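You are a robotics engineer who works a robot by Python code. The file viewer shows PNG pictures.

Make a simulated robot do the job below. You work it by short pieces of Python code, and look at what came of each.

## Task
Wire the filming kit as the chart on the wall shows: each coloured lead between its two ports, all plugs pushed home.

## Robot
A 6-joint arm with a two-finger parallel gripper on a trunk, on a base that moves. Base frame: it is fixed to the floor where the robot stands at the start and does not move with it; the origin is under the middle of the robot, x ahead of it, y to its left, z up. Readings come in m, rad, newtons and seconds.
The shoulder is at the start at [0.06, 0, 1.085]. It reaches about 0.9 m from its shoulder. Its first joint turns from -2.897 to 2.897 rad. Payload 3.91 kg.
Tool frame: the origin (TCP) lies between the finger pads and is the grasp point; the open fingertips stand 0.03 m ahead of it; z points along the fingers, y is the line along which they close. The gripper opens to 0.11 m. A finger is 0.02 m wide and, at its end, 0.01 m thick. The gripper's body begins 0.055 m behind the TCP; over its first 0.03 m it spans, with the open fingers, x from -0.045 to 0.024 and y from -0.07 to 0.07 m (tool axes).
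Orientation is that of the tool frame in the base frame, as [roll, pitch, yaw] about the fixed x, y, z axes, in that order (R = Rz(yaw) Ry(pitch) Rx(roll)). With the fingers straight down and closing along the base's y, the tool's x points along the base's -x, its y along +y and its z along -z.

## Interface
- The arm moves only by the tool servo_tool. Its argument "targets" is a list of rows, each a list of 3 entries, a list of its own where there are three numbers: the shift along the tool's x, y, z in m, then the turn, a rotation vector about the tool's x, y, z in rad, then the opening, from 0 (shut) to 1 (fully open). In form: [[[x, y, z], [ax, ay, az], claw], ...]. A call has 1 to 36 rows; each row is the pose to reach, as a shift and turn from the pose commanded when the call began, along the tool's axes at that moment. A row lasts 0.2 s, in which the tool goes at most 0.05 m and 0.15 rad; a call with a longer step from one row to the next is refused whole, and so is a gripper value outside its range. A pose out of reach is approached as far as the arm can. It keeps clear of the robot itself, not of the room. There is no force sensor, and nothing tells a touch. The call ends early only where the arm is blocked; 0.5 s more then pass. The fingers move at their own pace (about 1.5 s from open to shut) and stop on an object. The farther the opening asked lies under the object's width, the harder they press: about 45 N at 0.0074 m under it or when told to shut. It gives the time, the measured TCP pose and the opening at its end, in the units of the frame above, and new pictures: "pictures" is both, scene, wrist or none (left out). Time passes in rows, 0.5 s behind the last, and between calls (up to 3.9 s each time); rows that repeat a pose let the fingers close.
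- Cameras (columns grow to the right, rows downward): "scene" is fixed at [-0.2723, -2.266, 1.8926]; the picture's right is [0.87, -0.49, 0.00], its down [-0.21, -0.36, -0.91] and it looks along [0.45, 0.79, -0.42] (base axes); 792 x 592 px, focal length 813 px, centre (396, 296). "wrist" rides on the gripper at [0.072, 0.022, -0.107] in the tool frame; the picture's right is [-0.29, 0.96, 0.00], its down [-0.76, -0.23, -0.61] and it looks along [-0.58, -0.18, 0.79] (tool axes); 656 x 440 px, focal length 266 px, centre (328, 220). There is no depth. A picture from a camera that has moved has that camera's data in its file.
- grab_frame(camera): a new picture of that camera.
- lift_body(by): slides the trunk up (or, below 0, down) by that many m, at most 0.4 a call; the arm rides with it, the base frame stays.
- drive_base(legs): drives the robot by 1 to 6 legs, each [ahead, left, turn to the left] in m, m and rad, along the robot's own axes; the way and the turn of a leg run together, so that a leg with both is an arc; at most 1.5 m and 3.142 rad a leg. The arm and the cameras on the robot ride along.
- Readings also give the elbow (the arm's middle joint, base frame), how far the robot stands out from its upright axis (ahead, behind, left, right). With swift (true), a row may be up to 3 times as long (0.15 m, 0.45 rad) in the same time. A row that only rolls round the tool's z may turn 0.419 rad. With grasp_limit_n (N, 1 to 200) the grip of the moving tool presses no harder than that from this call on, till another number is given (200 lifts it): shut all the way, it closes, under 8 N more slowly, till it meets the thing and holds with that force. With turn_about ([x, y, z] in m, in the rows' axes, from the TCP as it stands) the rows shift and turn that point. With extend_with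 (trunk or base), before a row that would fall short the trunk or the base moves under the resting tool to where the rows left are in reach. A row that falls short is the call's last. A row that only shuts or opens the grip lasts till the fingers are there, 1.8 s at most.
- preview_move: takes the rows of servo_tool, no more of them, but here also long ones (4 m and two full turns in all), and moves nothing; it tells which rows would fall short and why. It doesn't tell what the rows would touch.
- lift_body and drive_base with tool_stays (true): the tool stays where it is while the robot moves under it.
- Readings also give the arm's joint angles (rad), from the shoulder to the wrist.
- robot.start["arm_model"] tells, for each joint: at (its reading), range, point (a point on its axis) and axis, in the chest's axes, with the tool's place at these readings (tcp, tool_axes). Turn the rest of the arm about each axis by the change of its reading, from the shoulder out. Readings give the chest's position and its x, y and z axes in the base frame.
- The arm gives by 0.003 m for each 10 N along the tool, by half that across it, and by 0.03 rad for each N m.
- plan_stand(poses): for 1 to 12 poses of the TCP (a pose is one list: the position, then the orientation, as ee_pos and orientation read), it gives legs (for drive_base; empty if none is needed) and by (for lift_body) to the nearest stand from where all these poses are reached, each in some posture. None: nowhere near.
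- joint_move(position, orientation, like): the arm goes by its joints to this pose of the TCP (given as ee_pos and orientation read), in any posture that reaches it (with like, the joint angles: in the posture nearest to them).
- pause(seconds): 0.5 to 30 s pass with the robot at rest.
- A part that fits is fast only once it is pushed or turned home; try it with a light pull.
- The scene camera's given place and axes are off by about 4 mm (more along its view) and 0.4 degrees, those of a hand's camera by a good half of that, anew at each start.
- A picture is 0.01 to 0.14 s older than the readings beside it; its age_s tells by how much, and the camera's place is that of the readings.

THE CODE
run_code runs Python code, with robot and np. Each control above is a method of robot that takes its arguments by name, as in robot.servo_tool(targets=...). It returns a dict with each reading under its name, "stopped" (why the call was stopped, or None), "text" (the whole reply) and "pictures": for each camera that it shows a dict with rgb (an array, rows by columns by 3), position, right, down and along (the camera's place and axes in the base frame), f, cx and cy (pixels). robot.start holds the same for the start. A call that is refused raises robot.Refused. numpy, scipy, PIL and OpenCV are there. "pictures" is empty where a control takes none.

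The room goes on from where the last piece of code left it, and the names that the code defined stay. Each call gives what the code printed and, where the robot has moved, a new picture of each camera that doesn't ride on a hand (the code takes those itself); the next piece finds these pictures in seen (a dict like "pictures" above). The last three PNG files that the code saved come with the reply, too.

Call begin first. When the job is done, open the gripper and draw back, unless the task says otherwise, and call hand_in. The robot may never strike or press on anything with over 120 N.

Request:
begin()

```text
The code runs in /workdir/runs/start0.
time_s: 0.0
ee_pos: [-0.1263, -0.3621, 1.1617]
orientation: [-3.141, -0.001, -3.141]
opening: 0.11
joint angles: [2.044, 0.297, 0.0, 1.41, 0.0, 1.435, -2.044]
elbow: [0.0263, -0.0694, 1.442]
trunk travel left (down, up): [-0.525, 0.065]
robot x, y, heading: [0.0009, -0.0015, -0.004]
stands out: [0.296, 0.296, 0.296, 0.432]
chest position: [-0.0013, -0.0001, 1.0848]
chest axes: [[1.0, 0.0, 0.0006], [0.0, 1.0, 0.0003], [-0.0006, -0.0003, 1.0]]
at 0 s; pictures: scene
```

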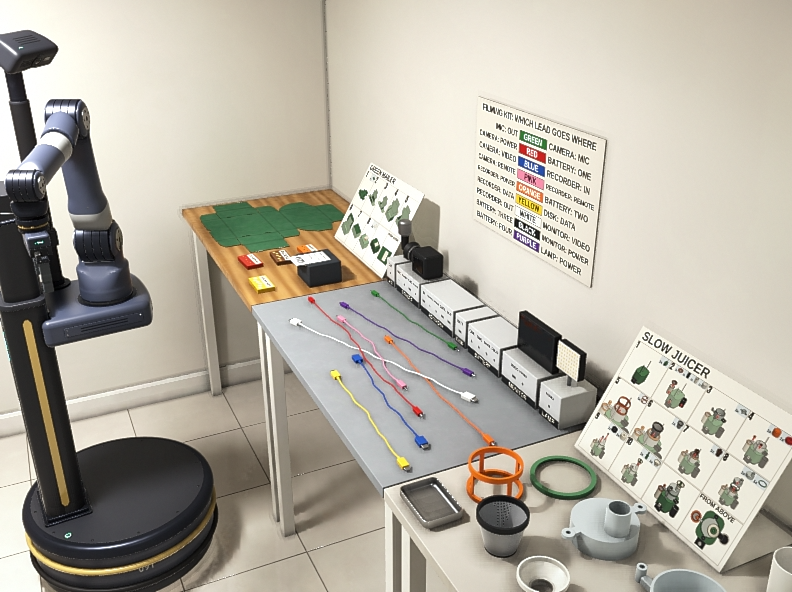

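```python
import json
from PIL import Image
for k,v in robot.start.items():
    if k!='pictures': print(k, v)
for k,p in robot.start['pictures'].items():
    print(k,{a:b for a,b in p.items() if a!='rgb'})
s=robot.start['pictures']['scene']['rgb']
Image.fromarray(s[80:300,460:620]).resize((960,1320),Image.LANCZOS).save('chart.png')
Image.fromarray(s[200:490,240:620]).resize((1520,1160),Image.LANCZOS).save('tab.png')
r=robot.grab_frame(camera='wrist')
print(r['text'])
Image.fromarray(r['pictures']['wrist']['rgb']).save('w.png')
```

```text
stopped None
text time_s: 0.0
ee_pos: [-0.1263, -0.3621, 1.1617]
orientation: [-3.141, -0.001, -3.141]
opening: 0.11
joint angles: [2.044, 0.297, 0.0, 1.41, 0.0, 1.435, -2.044]
elbow: [0.0263, -0.0694, 1.442]
trunk travel left (down, up): [-0.525, 0.065]
robot x, y, heading: [0.0009, -0.0015, -0.004]
stands out: [0.296, 0.296, 0.296, 0.432]
chest position: [-0.0013, -0.0001, 1.0848]
chest axes: [[1.0, 0.0, 0.0006], [0.0, 1.0, 0.0003], [-0.0006, -0.0003, 1.0]]
time_s 0.0
ee_pos [-0.1263, -0.3621, 1.1617]
orientation [-3.141, -0.001, -3.141]
opening 0.11
joint angles [2.044, 0.297, 0.0, 1.41, 0.0, 1.435, -2.044]
elbow [0.0263, -0.0694, 1.442]
trunk travel left (down, up) [-0.525, 0.065]
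robot x, y, heading [0.0009, -0.0015, -0.004]
stands out [0.296, 0.296, 0.296, 0.432]
chest position [-0.0013, -0.0001, 1.0848]
chest axes [[1.0, 0.0, 0.0006], [0.0, 1.0, 0.0003], [-0.0006, -0.0003, 1.0]]
arm_model {'at': [2.04326, 0.29636, 0.0, 1.41005, -0.00017, 1.43518, -2.04308], 'range': [[-2.86234, 2.86234], [-1.46608, 2.05949], [0.0, 0.0], [0.03491, 2.6529], [-2.86234, 2.86234], [-2.00713, 2.00713], [-3.00197, 3.00197]], 'point': [[0.0606, 0.0002, -0.1655], [0.0607, 0.0003, 0.0001], [0.0463, -0.0281, 0.1046], [0.0256, -0.0687, 0.3571], [-0.021, -0.16, 0.3128], [-0.1241, -0.3616, 0.2821], [-0.1241, -0.3616, 0.2121]], 'axis': [[-0.0006, -0.0003, -1.0], [0.8905, -0.455, -0.0005], [0.0, 0.0, 0.0], [0.8905, -0.455, -0.0005], [-0.4509, -0.8824, -0.1346], [0.8905, -0.455, -0.0005], [-0.0008, -0.0003, -1.0]], 'slides': [False, False, False, False, False, False, False], 'tcp': [-0.1242, -0.3617, 0.0771], 'tool_axes': [[-1.0, 0.0, 0.0008], [0.0, 1.0, -0.0003], [-0.0008, -0.0003, -1.0]]}
scene {'position': array([-0.2723, -2.266 ,  1.8926]), 'right': array([ 0.8702, -0.4927,  0.    ]), 'down': array([-0.2059, -0.3636, -0.9085]), 'along': array([ 0.4476,  0.7906, -0.4179]), 'f': 813.3, 'cx': 396.0, 'cy': 296.0, 'age_s': 0.041}
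wrist {'position': array([-0.1992, -0.3406,  1.269 ]), 'right': array([0.2891, 0.9573, 0.0011]), 'down': array([ 0.7597, -0.2301,  0.6082]), 'along': array([ 0.5824, -0.175 , -0.7938]), 'f': 266.2, 'cx': 328.0, 'cy': 220.0, 'age_s': 0.026}
taken
at 0 s; pictures: chart.png, tab.png, w.png
```

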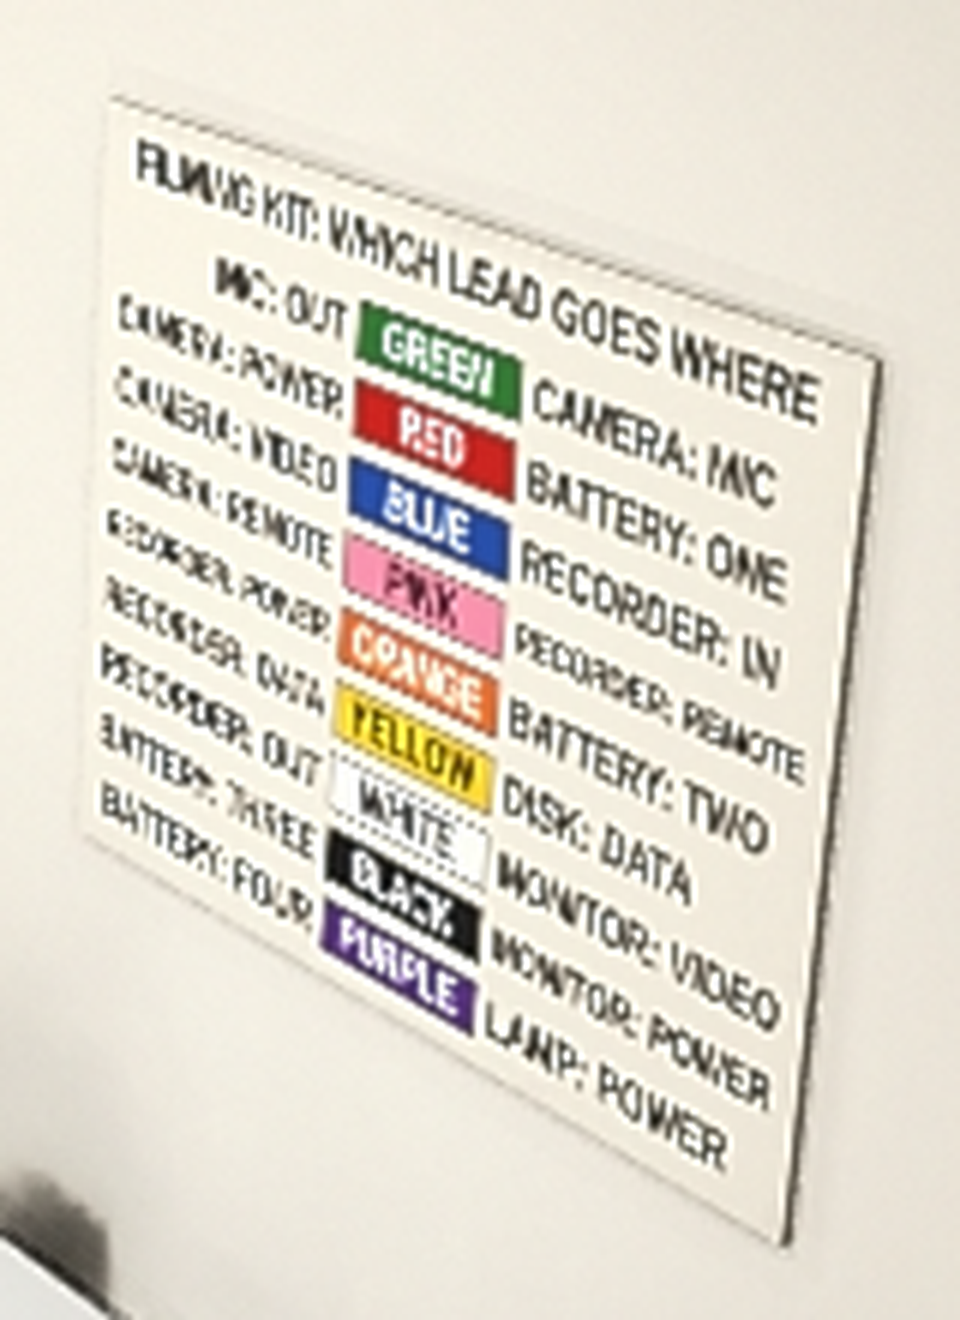

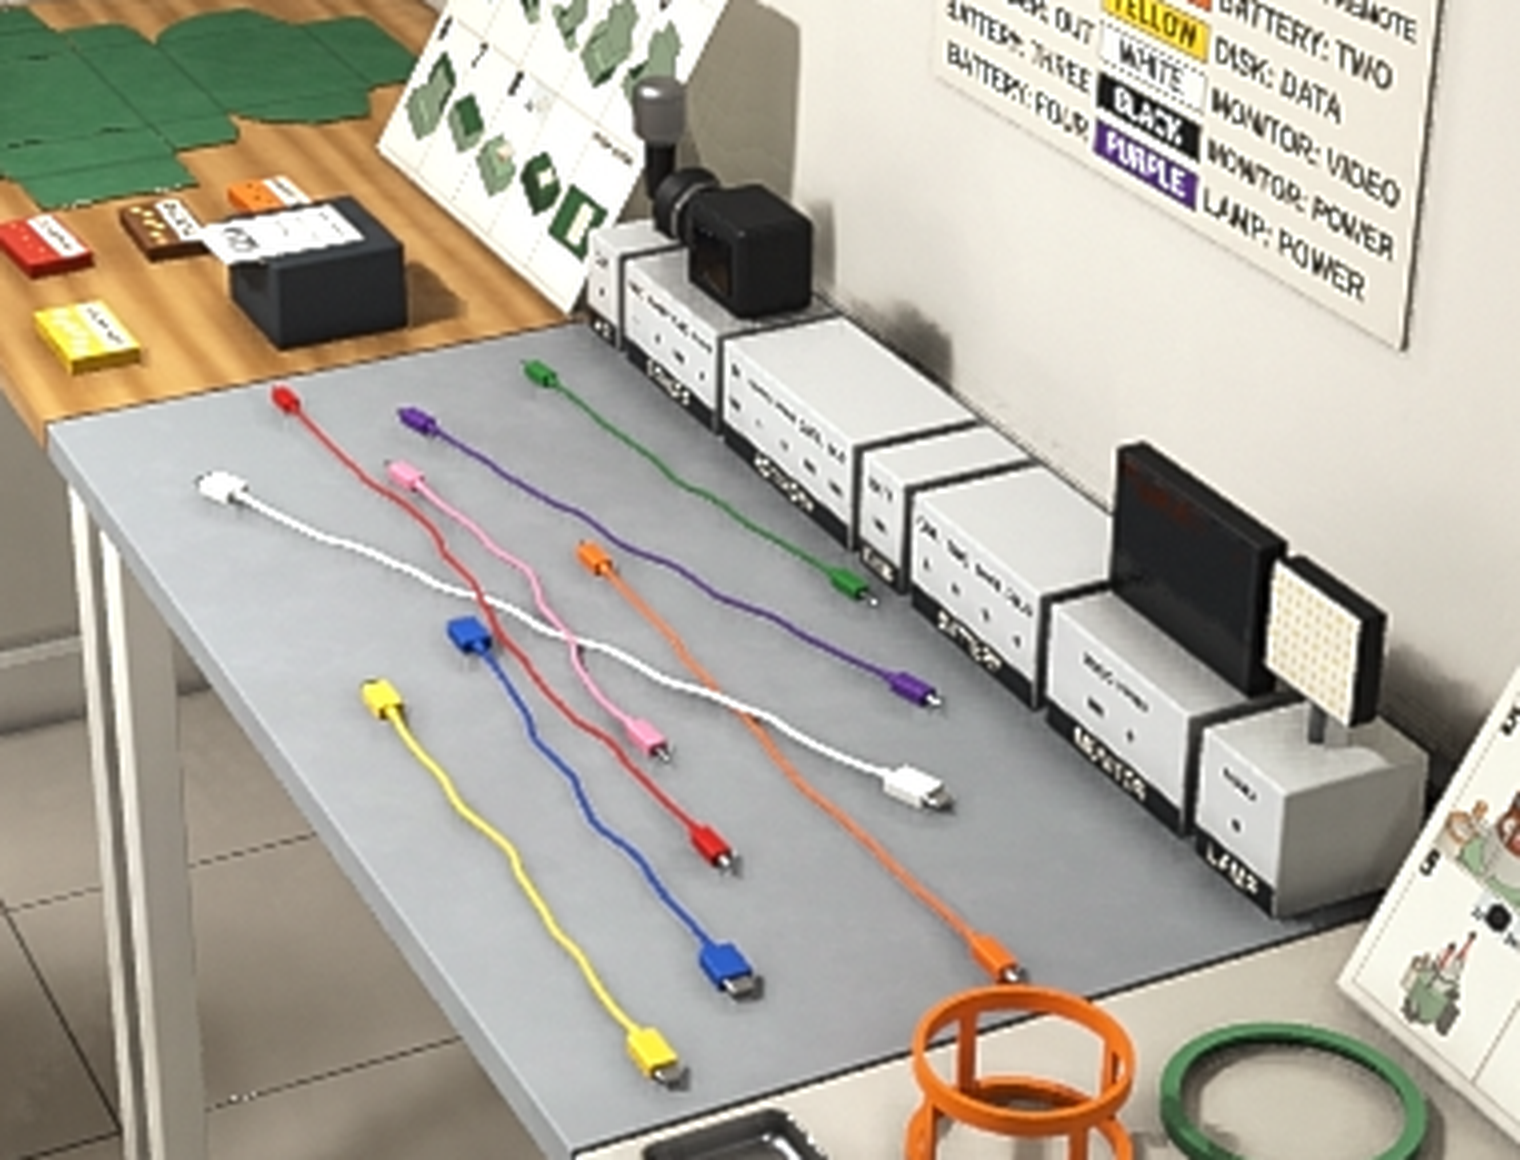

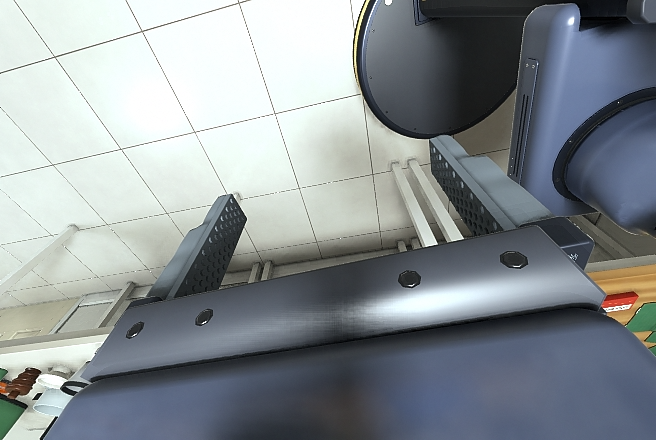

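```python
from scipy.spatial.transform import Rotation as Rot
import cv2
def ray(p,u,v):
    d=p['along']+p['right']*(u-p['cx'])/p['f']+p['down']*(v-p['cy'])/p['f']
    return d/np.linalg.norm(d)
def onz(p,u,v,z):
    d=ray(p,u,v); return p['position']+d*(z-p['position'][2])/d[2]
def onx(p,u,v,x):
    d=ray(p,u,v); return p['position']+d*(x-p['position'][0])/d[0]
def proj(p,P):
    d=np.array(P)-p['position']; z=d@p['along']
    return np.array([p['cx']+p['f']*(d@p['right'])/z,p['cy']+p['f']*(d@p['down'])/z])
S0=robot.start['pictures']['scene']
print('foot',onz(S0,287,536,0), onz(S0,215,424,0))
for z in [0.7,0.75,0.8,0.85]:
    print(z,[onz(S0,u,v,z).round(3) for u,v in [(253,307),(384,490),(560,429),(387,283),(182,207)]])
```

```text
foot [ 0.47319973 -0.19864052  0.        ] [0.47521926 0.57864118 0.        ]
0.7 [array([0.537, 0.152, 0.7  ]), array([ 0.452, -0.93 ,  0.7  ]), array([ 0.969, -0.936,  0.7  ]), array([1.032, 0.105, 0.7  ]), array([0.631, 1.329, 0.7  ])]
0.75 [array([0.503, 0.051, 0.75 ]), array([ 0.422, -0.986,  0.75 ]), array([ 0.917, -0.992,  0.75 ]), array([0.978, 0.005, 0.75 ]), array([0.593, 1.178, 0.75 ])]
0.8 [array([ 0.469, -0.05 ,  0.8  ]), array([ 0.392, -1.042,  0.8  ]), array([ 0.865, -1.047,  0.8  ]), array([ 0.923, -0.094,  0.8  ]), array([0.555, 1.028, 0.8  ])]
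0.85 [array([ 0.435, -0.152,  0.85 ]), array([ 0.361, -1.098,  0.85 ]), array([ 0.813, -1.103,  0.85 ]), array([ 0.868, -0.193,  0.85 ]), array([0.517, 0.877, 0.85 ])]
at 0 s; pictures: none, as the robot has not moved
```

```python
r=robot.drive_base(legs=[[-0.03,-0.58,0],[0,0,-0.078]])
print(r['text'])
print(r.keys())
```

```text
time_s: 3.7
ee_pos: [-0.1824, -0.9317, 1.1609]
orientation: [-3.141, 0.001, 3.062]
opening: 0.11
joint angles: [2.044, 0.297, 0.0, 1.41, 0.002, 1.436, -2.044]
elbow: [-0.0098, -0.653, 1.4425]
trunk travel left (down, up): [-0.525, 0.065]
robot x, y, heading: [-0.0304, -0.5804, -0.081]
stands out: [0.296, 0.296, 0.296, 0.432]
chest position: [-0.031, -0.5815, 1.0852]
chest axes: [[0.997, -0.078, 0.0007], [0.078, 0.997, 0.0002], [-0.0007, -0.0002, 1.0]]
dict_keys(['stopped', 'text', 'time_s', 'ee_pos', 'orientation', 'opening', 'joint angles', 'elbow', 'trunk travel left (down, up)', 'robot x, y, heading', 'stands out', 'chest position', 'chest axes', 'pictures'])
at 4 s; pictures: scene
```

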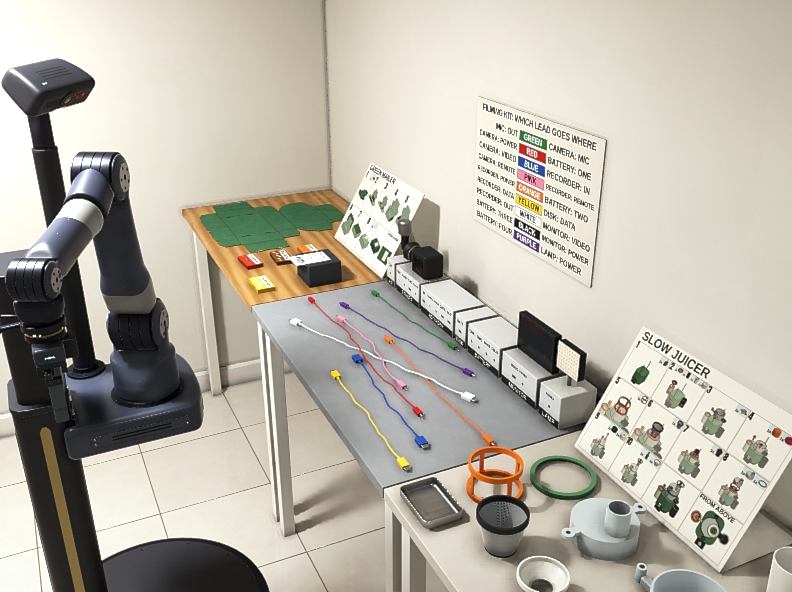

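```python
PSI=-0.078
def Rtool(psi,th,roll=0):
    f=np.array([np.cos(psi),np.sin(psi),0]); l=np.array([-np.sin(psi),np.cos(psi),0]); z=np.array([0,0,1.])
    R=np.c_[-np.cos(th)*f-np.sin(th)*z, l, -np.cos(th)*z+np.sin(th)*f]
    if roll: R=Rot.from_rotvec(f*roll).as_matrix()@R
    return R
def rpy(R): return Rot.from_matrix(R).as_euler('xyz').tolist()
def Rof(o): return Rot.from_euler('xyz',o).as_matrix()
ST={}
def upd(r):
    ST['r']=r; ST['p']=np.array(r['ee_pos']); ST['R']=Rof(r['orientation']); ST['open']=r['opening']; ST['q']=np.array(r['joint angles'])
    return r
def jmove(p,R,like=None):
    kw={} if like is None else {'like':list(like)}
    r=upd(robot.joint_move(position=list(map(float,p)),orientation=rpy(R),**kw))
    ST['cp']=np.array(p,float); ST['cR']=R.copy()
    return r
SHOTS=[]
def shot(name=None,scale=2):
    r=robot.grab_frame(camera='wrist'); p=dict(r['pictures']['wrist'])
    p['tp']=ST['p'].copy(); p['tR']=ST['R'].copy(); p['q']=ST['q'].copy(); p['open']=ST['open']
    SHOTS.append(p)
    if name:
        im=Image.fromarray(p['rgb']).rotate(180); im.resize((656*scale,440*scale),Image.LANCZOS).save(name)
    return p
r=jmove([0.45,-0.62,1.15],Rtool(PSI,0),like=[0,0.5,0,1.2,0,1.4,0]); print(r['text'])
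ST['claw']=1.0
p=shot('w.png'); print({k:v for k,v in p.items() if k!='rgb'})
```

```text
time_s: 8.8
ee_pos: [0.4504, -0.6199, 1.1499]
orientation: [-3.141, -0.001, 3.064]
opening: 0.11
joint angles: [0.007, 0.344, 0.0, 1.384, 0.0, 1.412, -0.007]
elbow: [0.1237, -0.5927, 1.4372]
trunk travel left (down, up): [-0.525, 0.065]
robot x, y, heading: [-0.0304, -0.5803, -0.079]
stands out: [0.527, 0.296, 0.296, 0.296]
chest position: [-0.0312, -0.5799, 1.0844]
chest axes: [[0.997, -0.0773, -0.0005], [0.0773, 0.997, -0.0004], [0.0006, 0.0004, 1.0]]
{'position': array([ 0.3795, -0.5918,  1.2568]), 'right': array([3.633e-01, 9.317e-01, 5.000e-04]), 'down': array([ 0.7398, -0.2888,  0.6077]), 'along': array([ 0.5663, -0.2205, -0.7942]), 'f': 266.2, 'cx': 328.0, 'cy': 220.0, 'age_s': 0.053, 'tp': array([ 0.4504, -0.6199,  1.1499]), 'tR': array([[-9.96990702e-01,  7.75142132e-02, -1.04293029e-03],
       [ 7.75147790e-02,  9.96991071e-01, -5.13355588e-04],
       [ 9.99999833e-04, -5.92653259e-04, -9.99999324e-01]]), 'q': array([ 0.007,  0.344,  0.   ,  1.384,  0.   ,  1.412, -0.007]), 'open': 0.11}
at 9 s; pictures: scene, w.png
```

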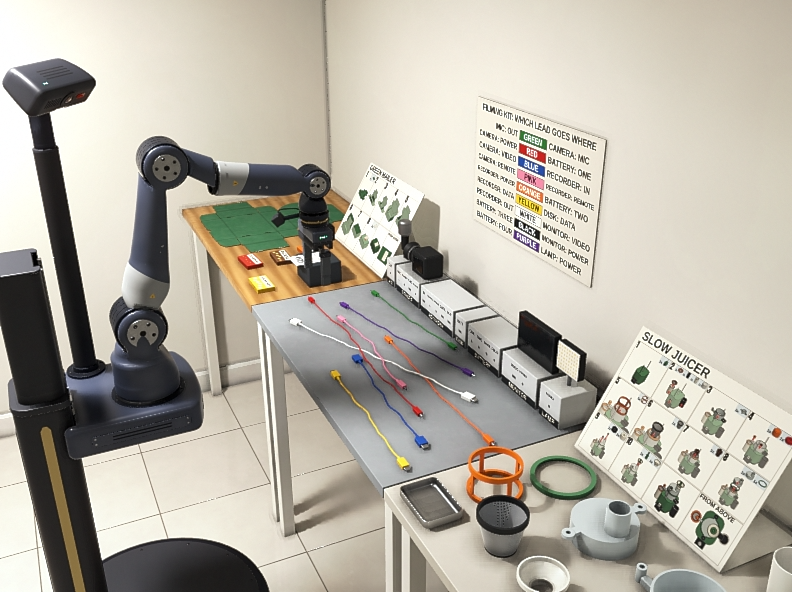

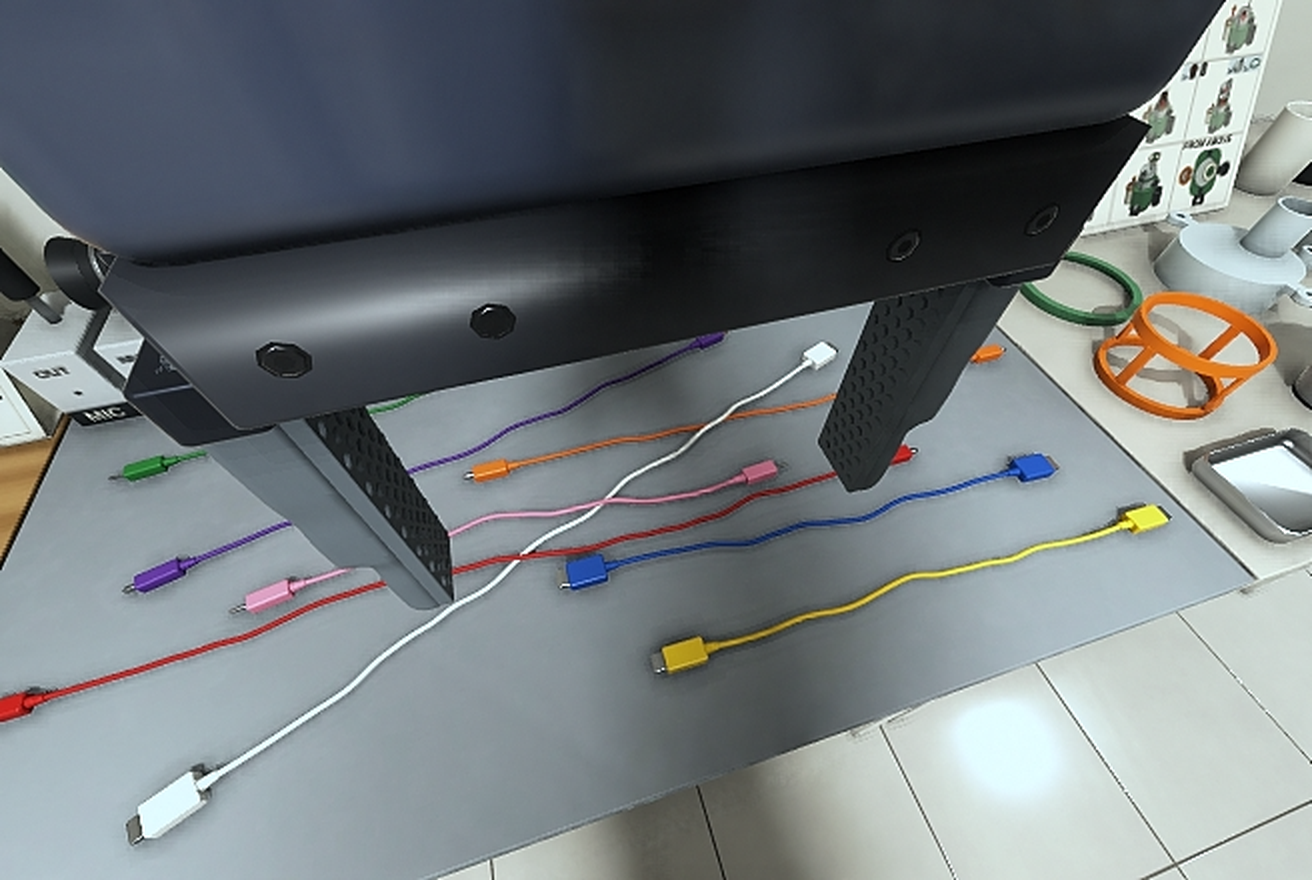

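```python
def tri(obs):
    A=np.zeros((3,3)); b=np.zeros(3)
    for p,u,v in obs:
        d=ray(p,u,v); M=np.eye(3)-np.outer(d,d); A+=M; b+=M@p['position']
    P=np.linalg.solve(A,b)
    return P,[np.round(proj(p,P)-[u,v],2) for p,u,v in obs]
def un(u,v,s=2): return (656-u/s,440-v/s)
W=SHOTS[-1]
for (a,b) in [((685,654),(335.5,374.5)),((1146,517),(403,463)),((172,804),(295.5,322)),((1253,580),(384,490))]:
    print(tri([(W,*un(*a)),(S0,*b)]))
def path(wps,step=0.03,rstep=0.12,hold=0,verbose=False,**kw):
    """wps: list of (p,R,claw) world waypoints"""
    poses=[]; p0=ST['cp'].copy(); R0=ST['cR'].copy(); c0=ST['claw']
    for w in wps:
        p1=p0 if w[0] is None else np.array(w[0],float); R1=R0 if w[1] is None else w[1]; c1=c0 if (len(w)<3 or w[2] is None) else w[2]
        st=w[3] if len(w)>3 else step
        rv=Rot.from_matrix(R0.T@R1).as_rotvec()
        n=max(1,int(np.ceil(np.linalg.norm(p1-p0)/st-1e-9)),int(np.ceil(np.linalg.norm(rv)/rstep-1e-9)))
        for i in range(1,n+1):
            t=i/n; poses.append((p0+(p1-p0)*t,R0@Rot.from_rotvec(rv*t).as_matrix(),c1))
        p0,R0,c0=p1,R1,c1
    poses+= [poses[-1]]*hold
    for k in range(0,len(poses),36):
        ch=poses[k:k+36]; cp,cR=ST['cp'],ST['cR']
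        rows=[[(cR.T@(p-cp)).tolist(),Rot.from_matrix(cR.T@R).as_rotvec().tolist(),float(c)] for p,R,c in ch]
        r=upd(robot.servo_tool(targets=rows,**kw))
        ST['cp'],ST['cR'],ST['claw']=ch[-1][0].copy(),ch[-1][1].copy(),ch[-1][2]
        e=ST['p']-ST['cp']; er=Rot.from_matrix(ST['R']@ST['cR'].T).as_rotvec()
        if r['stopped'] or np.linalg.norm(e)>0.008:
            print('!! STOP/ERR',r['stopped'],e.round(4),er.round(3)); print(r['text'])
            ST['cp']=ST['p'].copy(); ST['cR']=ST['R'].copy()
            raise RuntimeError('move fell short')
    if verbose: print('t',r['time_s'],'p',ST['p'],'err mm',(e*1000).round(1),'rot',er.round(4),'open',ST['open'],'q',ST['q'])
    return r
def move(p=None,R=None,claw=None,**kw): return path([(p,R,claw)],**kw)
move([0.55,-0.62,1.08],Rtool(PSI,0.7),verbose=True)
p=shot('w.png')
```

```text
(array([ 0.47136565, -0.64997344,  0.86147072]), [array([-0.27, -2.26]), array([ 1.11, -0.38])])
(array([ 0.43333029, -1.05305425,  0.86283848]), [array([-0.46, -1.2 ]), array([ 0.83, -0.43])])
(array([ 0.50567583, -0.31697424,  0.8550216 ]), [array([ 1.41, -3.71]), array([ 1.31, -0.16])])
(array([ 0.36292044, -1.09764336,  0.85006125]), [array([-0.47, -0.97]), array([ 0.68, -0.27])])
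t 10.4 p [ 0.5496 -0.6192  1.0821] err mm [-0.4  0.8  2.1] rot [-0.0013 -0.0009  0.0004] open 0.11 q [-0.016  0.398  0.     1.698 -0.037  0.344  0.047]
at 10 s; pictures: scene, w.png
```

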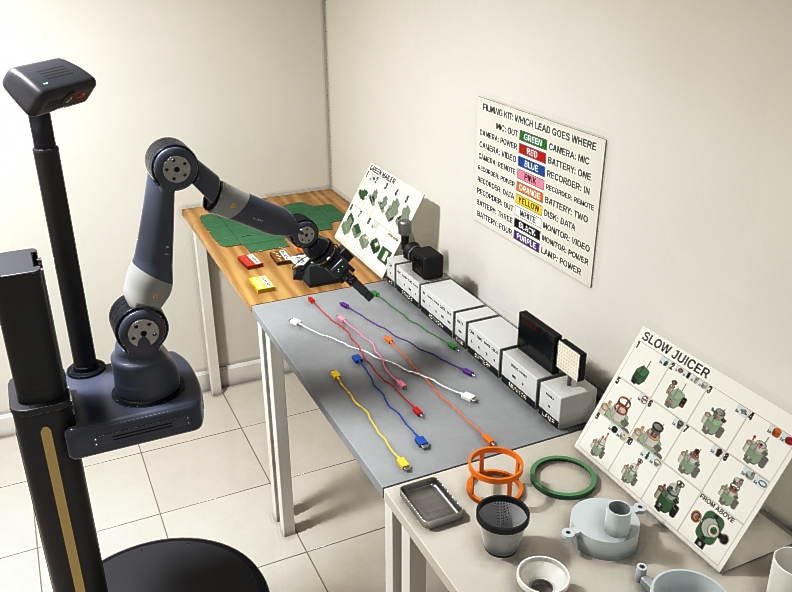

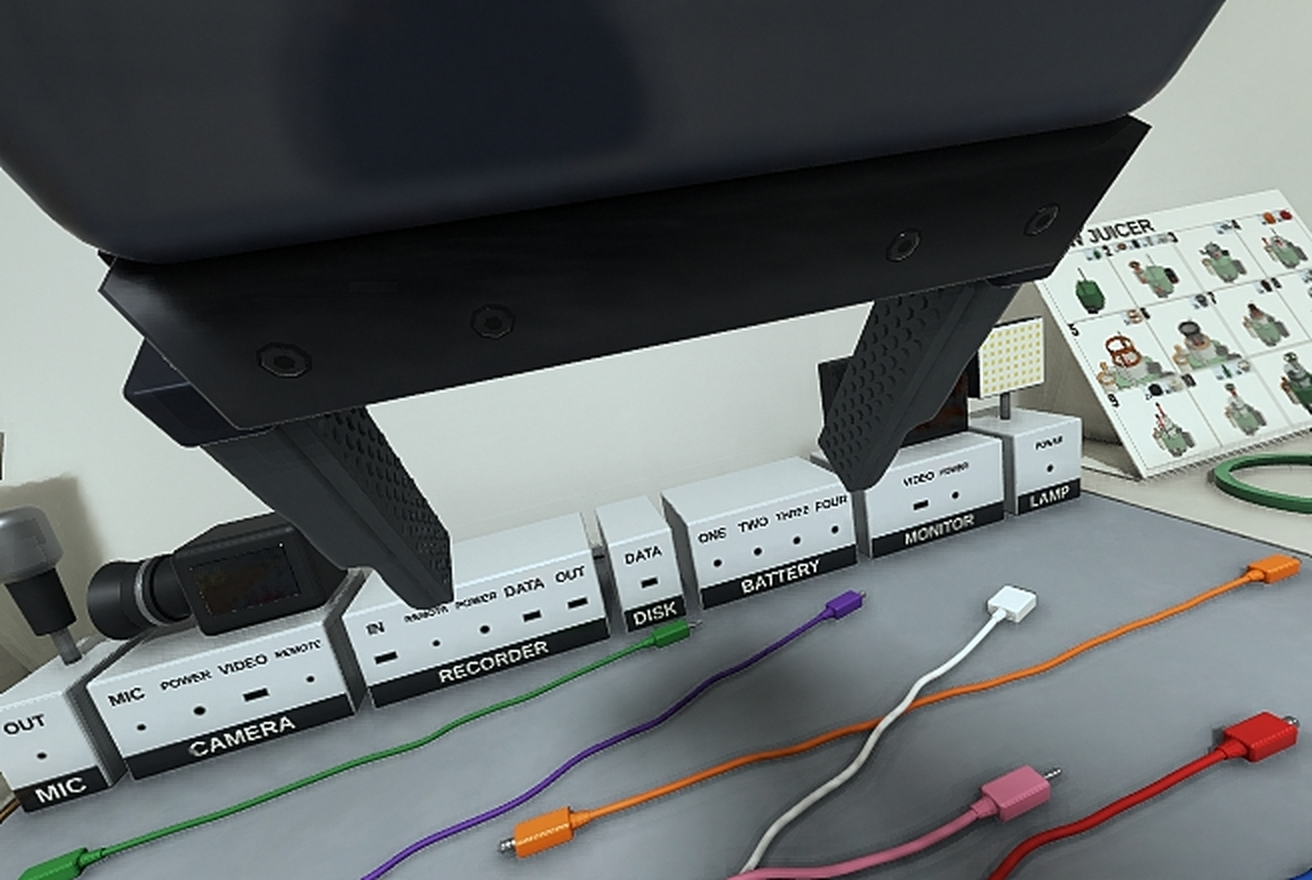

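```python
W1=SHOTS[-1]
move([0.42,-0.61,1.10],Rtool(PSI,0.5),verbose=True)
r=upd(robot.drive_base(legs=[[0.15,-0.02,0]])); print(r['text'])
ST['cp']=ST['p'].copy(); ST['cR']=ST['R'].copy()
move([0.66,-0.64,1.0],Rtool(PSI,0.55),verbose=True)
p=shot('w.png')
```

```text
t 12.3 p [ 0.4187 -0.6094  1.1011] err mm [-1.3  0.6  1.1] rot [ 0.001  -0.0051  0.0002] open 0.11 q [-0.019  0.082  0.     1.93  -0.016  0.625  0.031]
time_s: 13.9
ee_pos: [0.5674, -0.6409, 1.1014]
orientation: [3.138, 0.498, 3.062]
opening: 0.11
joint angles: [-0.016, 0.086, 0.0, 1.922, -0.01, 0.634, 0.026]
elbow: [0.1788, -0.6178, 1.4515]
trunk travel left (down, up): [-0.525, 0.065]
robot x, y, heading: [0.1196, -0.6104, -0.073]
stands out: [0.475, 0.296, 0.296, 0.296]
chest position: [0.1187, -0.6128, 1.0847]
chest axes: [[0.997, -0.0774, -0.0003], [0.0774, 0.997, -0.0004], [0.0004, 0.0004, 1.0]]
t 15.9 p [ 0.6609 -0.6411  0.9997] err mm [ 0.9 -1.1 -0.3] rot [ 0.0012 -0.0021 -0.0048] open 0.11 q [-0.035  0.49   0.     1.81  -0.066  0.29   0.098]
at 16 s; pictures: scene, w.png
```

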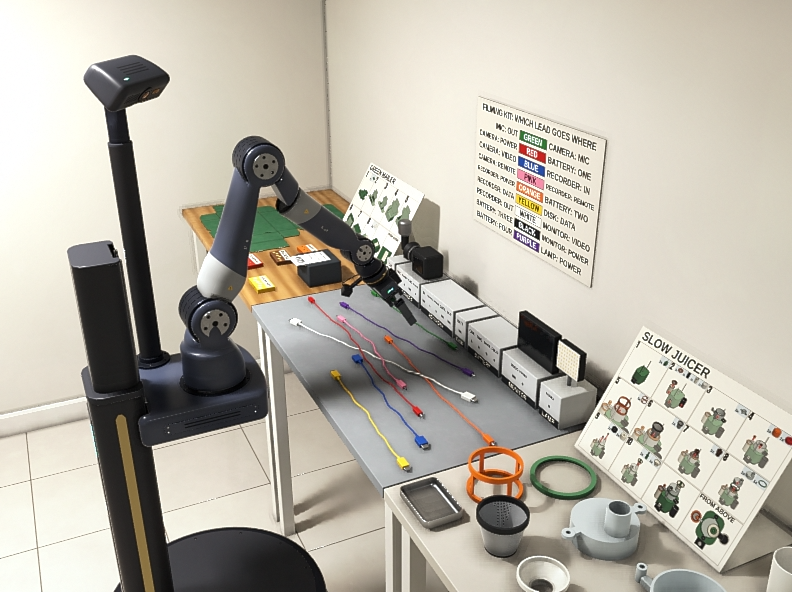

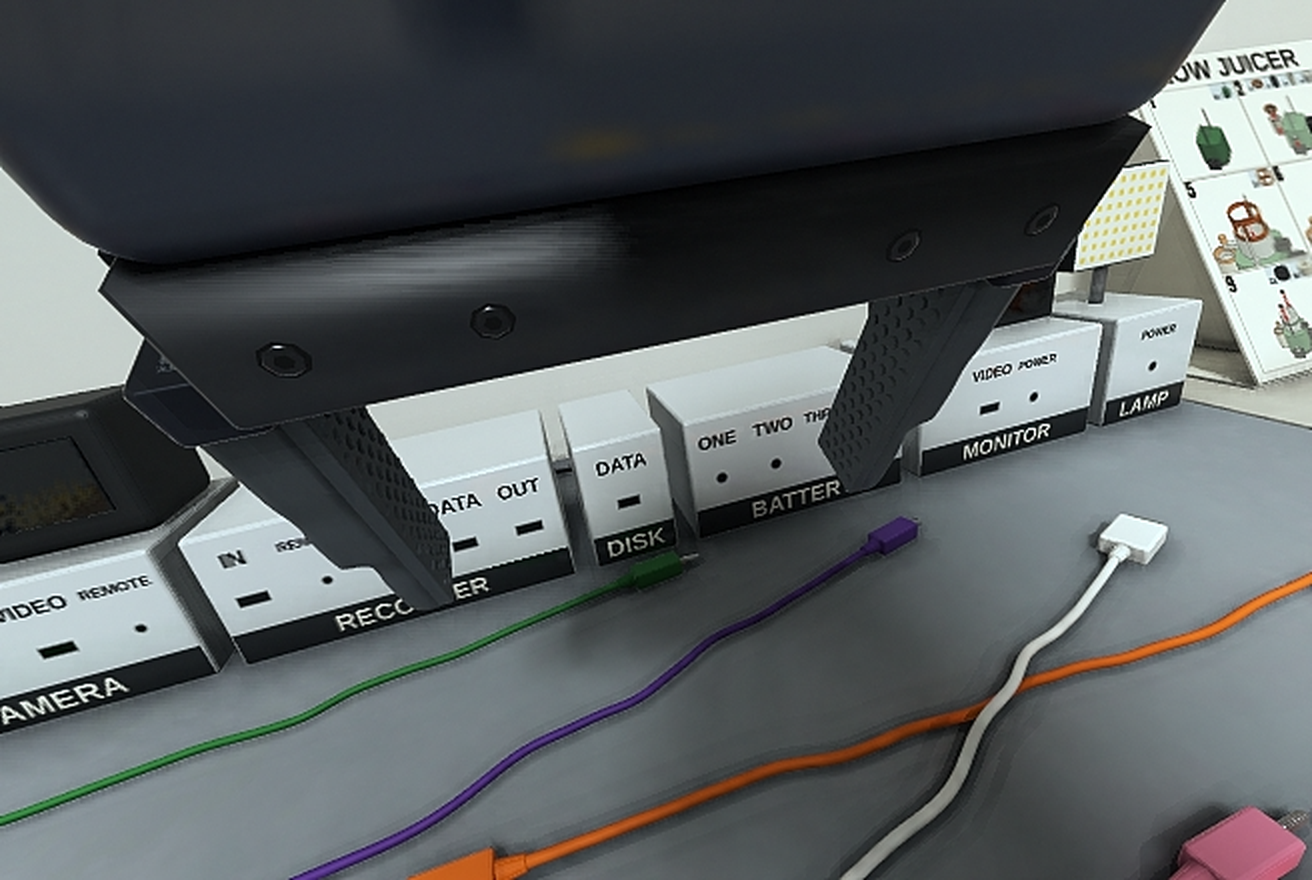

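```python
W2=SHOTS[-1]
names=['MIC.OUT','CAM.MIC','CAM.POWER','CAM.VIDEO','CAM.REMOTE','REC.IN','REC.REMOTE','REC.POWER','REC.DATA','REC.OUT','DISK.DATA','BAT.ONE','BAT.TWO','BAT.THREE','BAT.FOUR','MON.VIDEO','MON.POWER','LAMP.POWER']
w1=[(42,755),(141,727),(199,710),(256,694),(310,679),(385,657),(436,643),(485,629),(532,615),(577,603),(649,582),(717,563),(757,551),(796,540),(835,529),(920,505),(955,495),(1050,468)]
w2={'CAM.VIDEO':(57,650),'CAM.REMOTE':(141,628),'REC.IN':(254,599),'REC.REMOTE':(327,580),'REC.OUT':(528,527),'DISK.DATA':(628,501),'BAT.ONE':(722,477),'BAT.TWO':(776,463),'MON.VIDEO':(989,408),'MON.POWER':(1034,397),'LAMP.POWER':(1152,366)}
sc={'CAM.VIDEO':(680,357),'CAM.REMOTE':(702,376),'REC.IN':(735,404),'REC.OUT':(836,490),'DISK.DATA':(879,524),'BAT.ONE':(927,565),'BAT.TWO':(955,590),'MON.VIDEO':(1096,708),'MON.POWER':(1130,735),'LAMP.POWER':(1236,824),'MIC.OUT':(602,291)}
for n,a in zip(names,w1):
    obs=[(W1,*un(*a))]
    if n in w2: obs.append((W2,*un(*w2[n])))
    if n in sc: obs.append((S0,240+sc[n][0]/4,200+sc[n][1]/4))
    if len(obs)>1:
        P,e=tri(obs); print(n,P.round(4),e)
```

```text
MIC.OUT [ 0.8589 -0.2332  0.9034] [array([-0.69, -0.62]), array([-0.04, -0.36])]
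CAM.VIDEO [ 0.8518 -0.366   0.9012] [array([-1.12, -0.59]), array([ 1.26, -0.68]), array([ 0.16, -0.5 ])]
CAM.REMOTE [ 0.8489 -0.4031  0.901 ] [array([-1.23, -0.42]), array([ 1.52, -0.91]), array([ 0.2, -0.5])]
REC.IN [ 0.8447 -0.4567  0.901 ] [array([-1.22, -0.63]), array([ 1.38, -0.55]), array([ 0.2 , -0.51])]
REC.REMOTE [ 0.853  -0.4904  0.8959] [array([-0.03, -0.25]), array([0.03, 0.39])]
REC.OUT [ 0.8357 -0.6046  0.8991] [array([-0.41, -0.67]), array([-0.31, -0.74]), array([ 0.22, -0.76])]
DISK.DATA [ 0.83   -0.6655  0.9003] [array([-0.09, -0.49]), array([-0.25, -0.09]), array([ 0.11, -0.35])]
BAT.ONE [ 0.8269 -0.727   0.8988] [array([-0.27, -0.51]), array([-0.12, -0.25]), array([ 0.16, -0.46])]
BAT.TWO [ 0.8235 -0.7641  0.899 ] [array([-0.3 , -0.77]), array([-0.24, -0.17]), array([ 0.24, -0.61])]
MON.VIDEO [ 0.8123 -0.9283  0.8978] [array([-0.04, -0.61]), array([-0.41,  0.06]), array([ 0.21, -0.41])]
MON.POWER [ 0.8088 -0.9654  0.8983] [array([ 0.12, -0.53]), array([-0.26,  0.53]), array([ 0.05, -0.06])]
LAMP.POWER [ 0.8007 -1.0731  0.8981] [array([ 0.45, -0.46]), array([-0.64,  0.61]), array([0.02, 0.06])]
at 16 s; pictures: none, as the robot has not moved
```

```python
AM=robot.start['arm_model']
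def fk(q,r=None):
    r=r or ST['r']
    T=np.eye(4)
    for i in range(7):
        ax=np.array(AM['axis'][i])
        if np.linalg.norm(ax)<0.5: continue
        ax=ax/np.linalg.norm(ax); pt=np.array(AM['point'][i])
        R=Rot.from_rotvec(ax*(q[i]-AM['at'][i])).as_matrix(); Ti=np.eye(4); Ti[:3,:3]=R; Ti[:3,3]=pt-R@pt
        T=T@Ti
    p=T[:3,:3]@np.array(AM['tcp'])+T[:3,3]; R=T[:3,:3]@np.array(AM['tool_axes']).T
    C=np.array(r['chest axes']).T
    return C@p+np.array(r['chest position']), C@R
print(fk(ST['q']),ST['p'],ST['R'])
def ik(p,R,q0,r=None):
    q=np.array(q0,float); idx=[0,1,3,4,5,6]
    for it in range(30):
        p0,R0=fk(q,r); e=np.r_[p-p0,Rot.from_matrix(R@R0.T).as_rotvec()*0.3]
        if np.linalg.norm(e)<2e-4: break
        J=np.zeros((6,6))
        for k,i in enumerate(idx):
            d=q.copy(); d[i]+=1e-4; p1,R1=fk(d,r); J[:,k]=np.r_[p1-p0,Rot.from_matrix(R1@R0.T).as_rotvec()*0.3]/1e-4
        dq=np.linalg.solve(J.T@J+1e-5*np.eye(6),J.T@e); dq*=min(1,0.4/np.abs(dq).max()); q[idx]+=dq
    return q,np.linalg.norm(e)
move([0.66,-0.64,1.08],Rtool(PSI,0.45))
r=upd(robot.lift_body(by=-0.08)); ST['cp']=ST['p'].copy(); ST['cR']=ST['R'].copy(); print(r['text'])
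PSI=-0.071
O=np.array([0.830,-0.6655,0.85])
def TF():
    return np.array([[np.cos(PSI),-np.sin(PSI),0],[np.sin(PSI),np.cos(PSI),0],[0,0,1]])
def T2W(a,b=None,c=None):
    v=np.array(a,float) if b is None else np.array([a,b,c],float)
    return O+TF()@v
def W2T(P): return TF().T@(np.array(P)-O)
for l in [0.43,0.2,0,-0.2,-0.41]:
    for f_,z in [(-0.02,0.07),(-0.08,0.08),(-0.38,0.03)]:
        q,e=ik(T2W(f_,l,z),Rtool(PSI,0.4),ST['q']); print(l,f_,q.round(2),round(e,4))
```

```text
(array([ 0.66161558, -0.64166854,  0.99883439]), array([[-0.84887342,  0.0817473 ,  0.52222279],
       [ 0.07033445,  0.99664444, -0.0416825 ],
       [-0.52385846,  0.00129227, -0.85180512]])) [ 0.6609 -0.6411  0.9997] [[-0.84850423  0.08266297  0.52269246]
 [ 0.07109439  0.99657664 -0.04219707]
 [-0.52439123  0.00135611 -0.85147636]]
time_s: 18.6
ee_pos: [0.6606, -0.6403, 0.9991]
orientation: [3.138, 0.453, 3.059]
opening: 0.11
joint angles: [-0.033, 0.367, 0.0, 1.649, -0.019, 0.672, 0.051]
elbow: [0.2802, -0.624, 1.3534]
trunk travel left (down, up): [-0.445, 0.145]
robot x, y, heading: [0.1196, -0.6104, -0.073]
stands out: [0.565, 0.296, 0.296, 0.296]
chest position: [0.1185, -0.6125, 1.0048]
chest axes: [[0.997, -0.0773, -0.0006], [0.0773, 0.997, -0.0004], [0.0006, 0.0004, 1.0]]
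0.43 -0.02 [-0.66  1.35  0.    0.14 -0.24  1.32  0.68] 0.0035
0.43 -0.08 [-0.72  1.15  0.    0.51 -0.28  1.18  0.78] 0.0
0.43 -0.38 [-1.15  0.73  0.    1.49 -0.51  0.82  1.48] 0.0
0.2 -0.02 [-0.35  0.94  0.    0.94 -0.17  0.88  0.43] 0.0
0.2 -0.08 [-0.39  0.79  0.    1.2  -0.21  0.79  0.5 ] 0.0002
0.2 -0.38 [-0.8   0.36  0.    2.14 -0.7   0.45  1.4 ] 0.0001
0 -0.02 [-0.    0.85  0.    1.11  0.    0.77 -0.01] 0.0
0 -0.08 [-0.    0.7   0.    1.36  0.    0.68 -0.01] 0.0
0 -0.38 [ 0.01  0.18  0.    2.39  0.03  0.17 -0.04] 0.0
-0.2 -0.02 [ 0.34  0.95  0.    0.94  0.17  0.89 -0.44] 0.0
-0.2 -0.08 [ 0.38  0.79  0.    1.2   0.21  0.79 -0.51] 0.0
-0.2 -0.38 [ 0.8   0.36  0.    2.13  0.7   0.46 -1.41] 0.0
-0.41 -0.02 [ 0.63  1.39  0.    0.07  0.24  1.36 -0.65] 0.0
-0.41 -0.08 [ 0.69  1.11  0.    0.59  0.28  1.14 -0.78] 0.0
-0.41 -0.38 [ 1.13  0.7   0.    1.55  0.52  0.79 -1.49] 0.0001
at 19 s; pictures: scene
```

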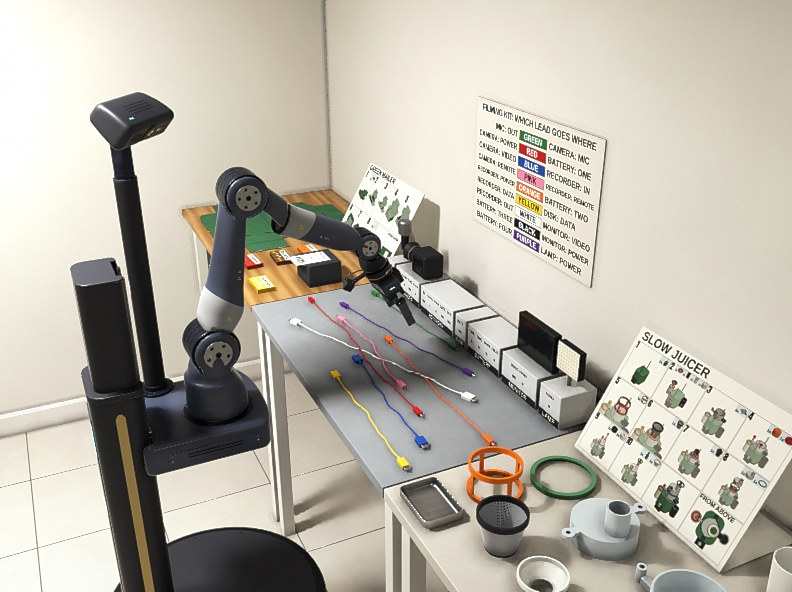

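```python
CAL=[]
def tmove(f,l,z,yaw=0,th=0.45,claw=None,roll=0,**kw): return move(T2W(f,l,z),Rtool(PSI+yaw,th,roll),claw,**kw)
for l in [0.0,0.1,0.2,0.3,0.39]:
    tmove(-0.075,l,0.085,hold=3,verbose=True); CAL.append(shot())
def sheet(ps,name,cols=2,crop=(0,140,656,440),s=1):
    ims=[Image.fromarray(p['rgb']).rotate(180).crop(crop) for p in ps]
    w,h=ims[0].size; w=int(w*s);h=int(h*s); rows=(len(ims)+cols-1)//cols
    S=Image.new('RGB',(w*cols,h*rows))
    for i,im in enumerate(ims): S.paste(im.resize((w,h),Image.LANCZOS),((i%cols)*w,(i//cols)*h))
    S.save(name)
sheet(CAL,'a.png')
```

```text
t 20.1 p [ 0.756  -0.661   0.9345] err mm [ 0.8 -0.8 -0.5] rot [-0.0038  0.0053 -0.0016] open 0.11 q [-0.003  0.689  0.     1.374 -0.005  0.632  0.002]
t 21.9 p [ 0.7607 -0.5583  0.9342] err mm [-1.6  2.1 -0.8] rot [-0.0038  0.0043 -0.0016] open 0.11 q [-0.206  0.709  0.     1.342 -0.147  0.658  0.297]
t 23.4 p [ 0.7691 -0.4593  0.9342] err mm [-0.3  1.4 -0.8] rot [-0.0038  0.0043 -0.0016] open 0.11 q [-0.393  0.777  0.     1.22  -0.25   0.744  0.536]
t 25.5 p [ 0.7758 -0.3622  0.9345] err mm [-0.7 -1.3 -0.5] rot [-0.0038  0.0043 -0.0016] open 0.11 q [-0.553  0.89   0.     1.012 -0.302  0.874  0.7  ]
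t 26.8 p [ 0.7809 -0.2714  0.9323] err mm [-2.  -0.2 -2.7] rot [-0.0038  0.0053 -0.0006] open 0.11 q [-0.677  1.044  0.     0.724 -0.321  1.04   0.789]
at 27 s; pictures: scene, a.png
```

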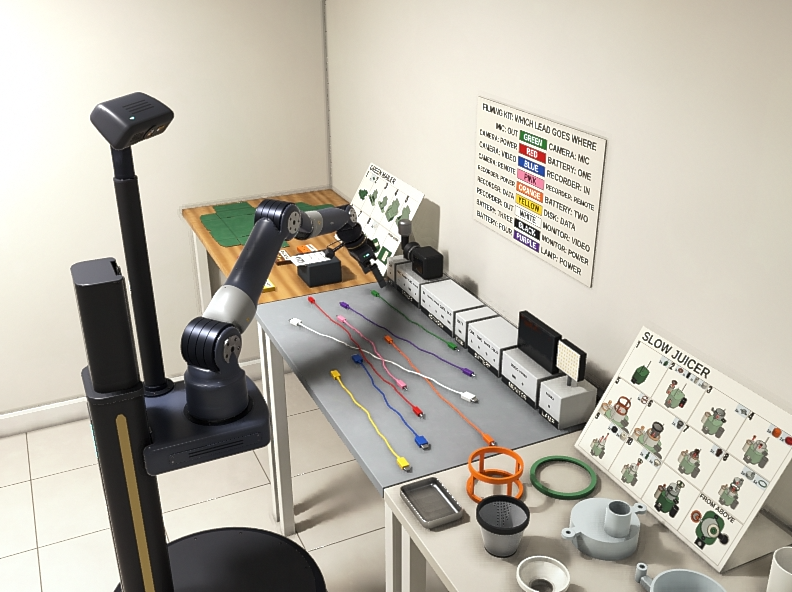

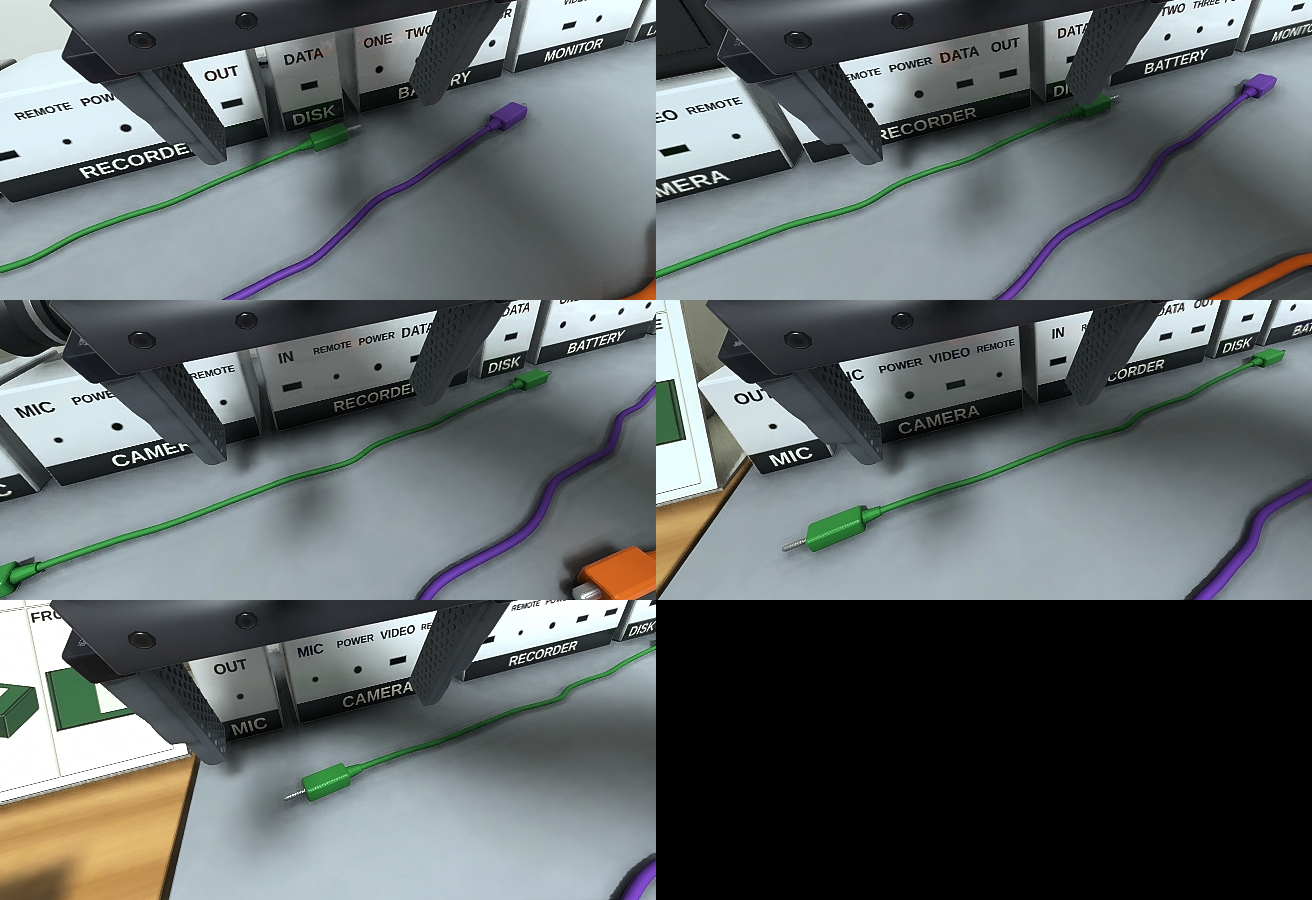

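```python
def shot(name=None,scale=2):
    r=robot.grab_frame(camera='wrist'); p=dict(r['pictures']['wrist'])
    p['tp']=ST['p'].copy(); p['tR']=ST['R'].copy(); p['q']=ST['q'].copy(); p['open']=ST['open']; p['cp']=ST['cp'].copy(); p['cR']=ST['cR'].copy()
    p['fk']=fk(ST['q'])
    SHOTS.append(p)
    if name:
        im=Image.fromarray(p['rgb']).rotate(180); im.resize((656*scale,440*scale),Image.LANCZOS).save(name)
    return p
for p,l in zip(CAL,[0.0,0.1,0.2,0.3,0.39]):
    p['cp']=T2W(-0.075,l,0.085); p['cR']=Rtool(PSI,0.45); p['fk']=fk(p['q'])
views=[(-0.13,0.28,0.10,-0.5,0.6,0),(-0.13,0.12,0.10,0.6,0.5,0),(-0.10,0.05,0.09,0,0.2,0),(-0.11,0.05,0.12,0,0.8,0.0),(-0.11,0.0,0.11,0,0.5,0.45),(-0.11,-0.03,0.11,0,0.5,-0.45),
(-0.075,-0.1,0.085,0,0.45,0),(-0.075,-0.2,0.085,0,0.45,0),(-0.075,-0.3,0.085,0,0.45,0),(-0.075,-0.38,0.085,0,0.45,0),(-0.13,-0.28,0.10,0.5,0.6,0),(-0.13,-0.12,0.10,-0.6,0.5,0)]
for f_,l,z,yw,th,ro in views:
    tmove(f_,l,z,yw,th,roll=ro,hold=3,verbose=True); CAL.append(shot())
sheet(CAL[5:],'a.png',cols=3,s=0.8)
```

```text
t 28.5 p [ 0.7196 -0.3775  0.9476] err mm [-0.6 -0.5 -2.4] rot [-0.0006  0.0016  0.0005] open 0.11 q [-0.674  0.801  0.     1.183 -0.663  1.007  1.487]
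t 31.6 p [ 0.7095 -0.5376  0.9491] err mm [ 0.7 -1.  -0.9] rot [-0.0011  0.0029  0.0019] open 0.11 q [-0.143  0.578  0.     1.529  0.382  0.618 -0.731]
t 33.5 p [ 0.7344 -0.6086  0.9391] err mm [ 0.6 -0.1 -0.9] rot [-0.0043  0.0033  0.0015] open 0.11 q [-0.098  0.717  0.     1.253 -0.026  0.972  0.103]
t 35.2 p [ 0.7226 -0.6069  0.968 ] err mm [-1.2  0.9 -2. ] rot [ 0.0003 -0.002  -0.0002] open 0.11 q [-0.127  0.503  0.     1.719 -0.635  0.15   0.716]
t 37.1 p [ 0.7203 -0.657   0.9599] err mm [ 0.   0.7 -0.1] rot [-0.007   0.0036  0.    ] open 0.11 q [ 0.171  0.6    0.     1.517  0.771  0.714 -0.579]
t 39.4 p [ 0.7187 -0.6865  0.9588] err mm [ 0.6  1.1 -1.2] rot [0.001  0.0026 0.007 ] open 0.11 q [-0.108  0.59   0.     1.536 -0.768  0.661  0.515]
t 40.9 p [ 0.7477 -0.7604  0.934 ] err mm [-0.4 -0.5 -1. ] rot [-0.0042 -0.0007 -0.0016] open 0.11 q [ 0.199  0.712  0.     1.337  0.141  0.654 -0.297]
t 43.0 p [ 0.7399 -0.8598  0.9349] err mm [-1.1 -0.1 -0.1] rot [-0.0042 -0.0007 -0.0016] open 0.11 q [ 0.384  0.778  0.     1.215  0.243  0.74  -0.534]
t 44.5 p [ 0.7349 -0.9594  0.9367] err mm [1.  0.  1.7] rot [-0.0042 -0.0007 -0.0016] open 0.11 q [ 0.545  0.897  0.     0.997  0.297  0.876 -0.698]
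t 45.9 p [ 0.7287 -1.0396  0.9361] err mm [ 0.5 -0.4  1.1] rot [-0.0012  0.0041  0.0007] open 0.11 q [ 0.654  1.033  0.     0.738  0.314  1.03  -0.778]
t 47.6 p [ 0.681  -0.9349  0.9509] err mm [0.5 0.7 0.9] rot [-0.0012 -0.0005  0.0027] open 0.11 q [ 0.667  0.806  0.     1.164  0.654  1.019 -1.484]
t 50.3 p [ 0.6924 -0.777   0.9503] err mm [ 0.6 -1.   0.3] rot [-0.0039  0.003   0.0017] open 0.11 q [ 0.143  0.578  0.     1.527 -0.377  0.614  0.712]
at 50 s; pictures: scene, a.png
```

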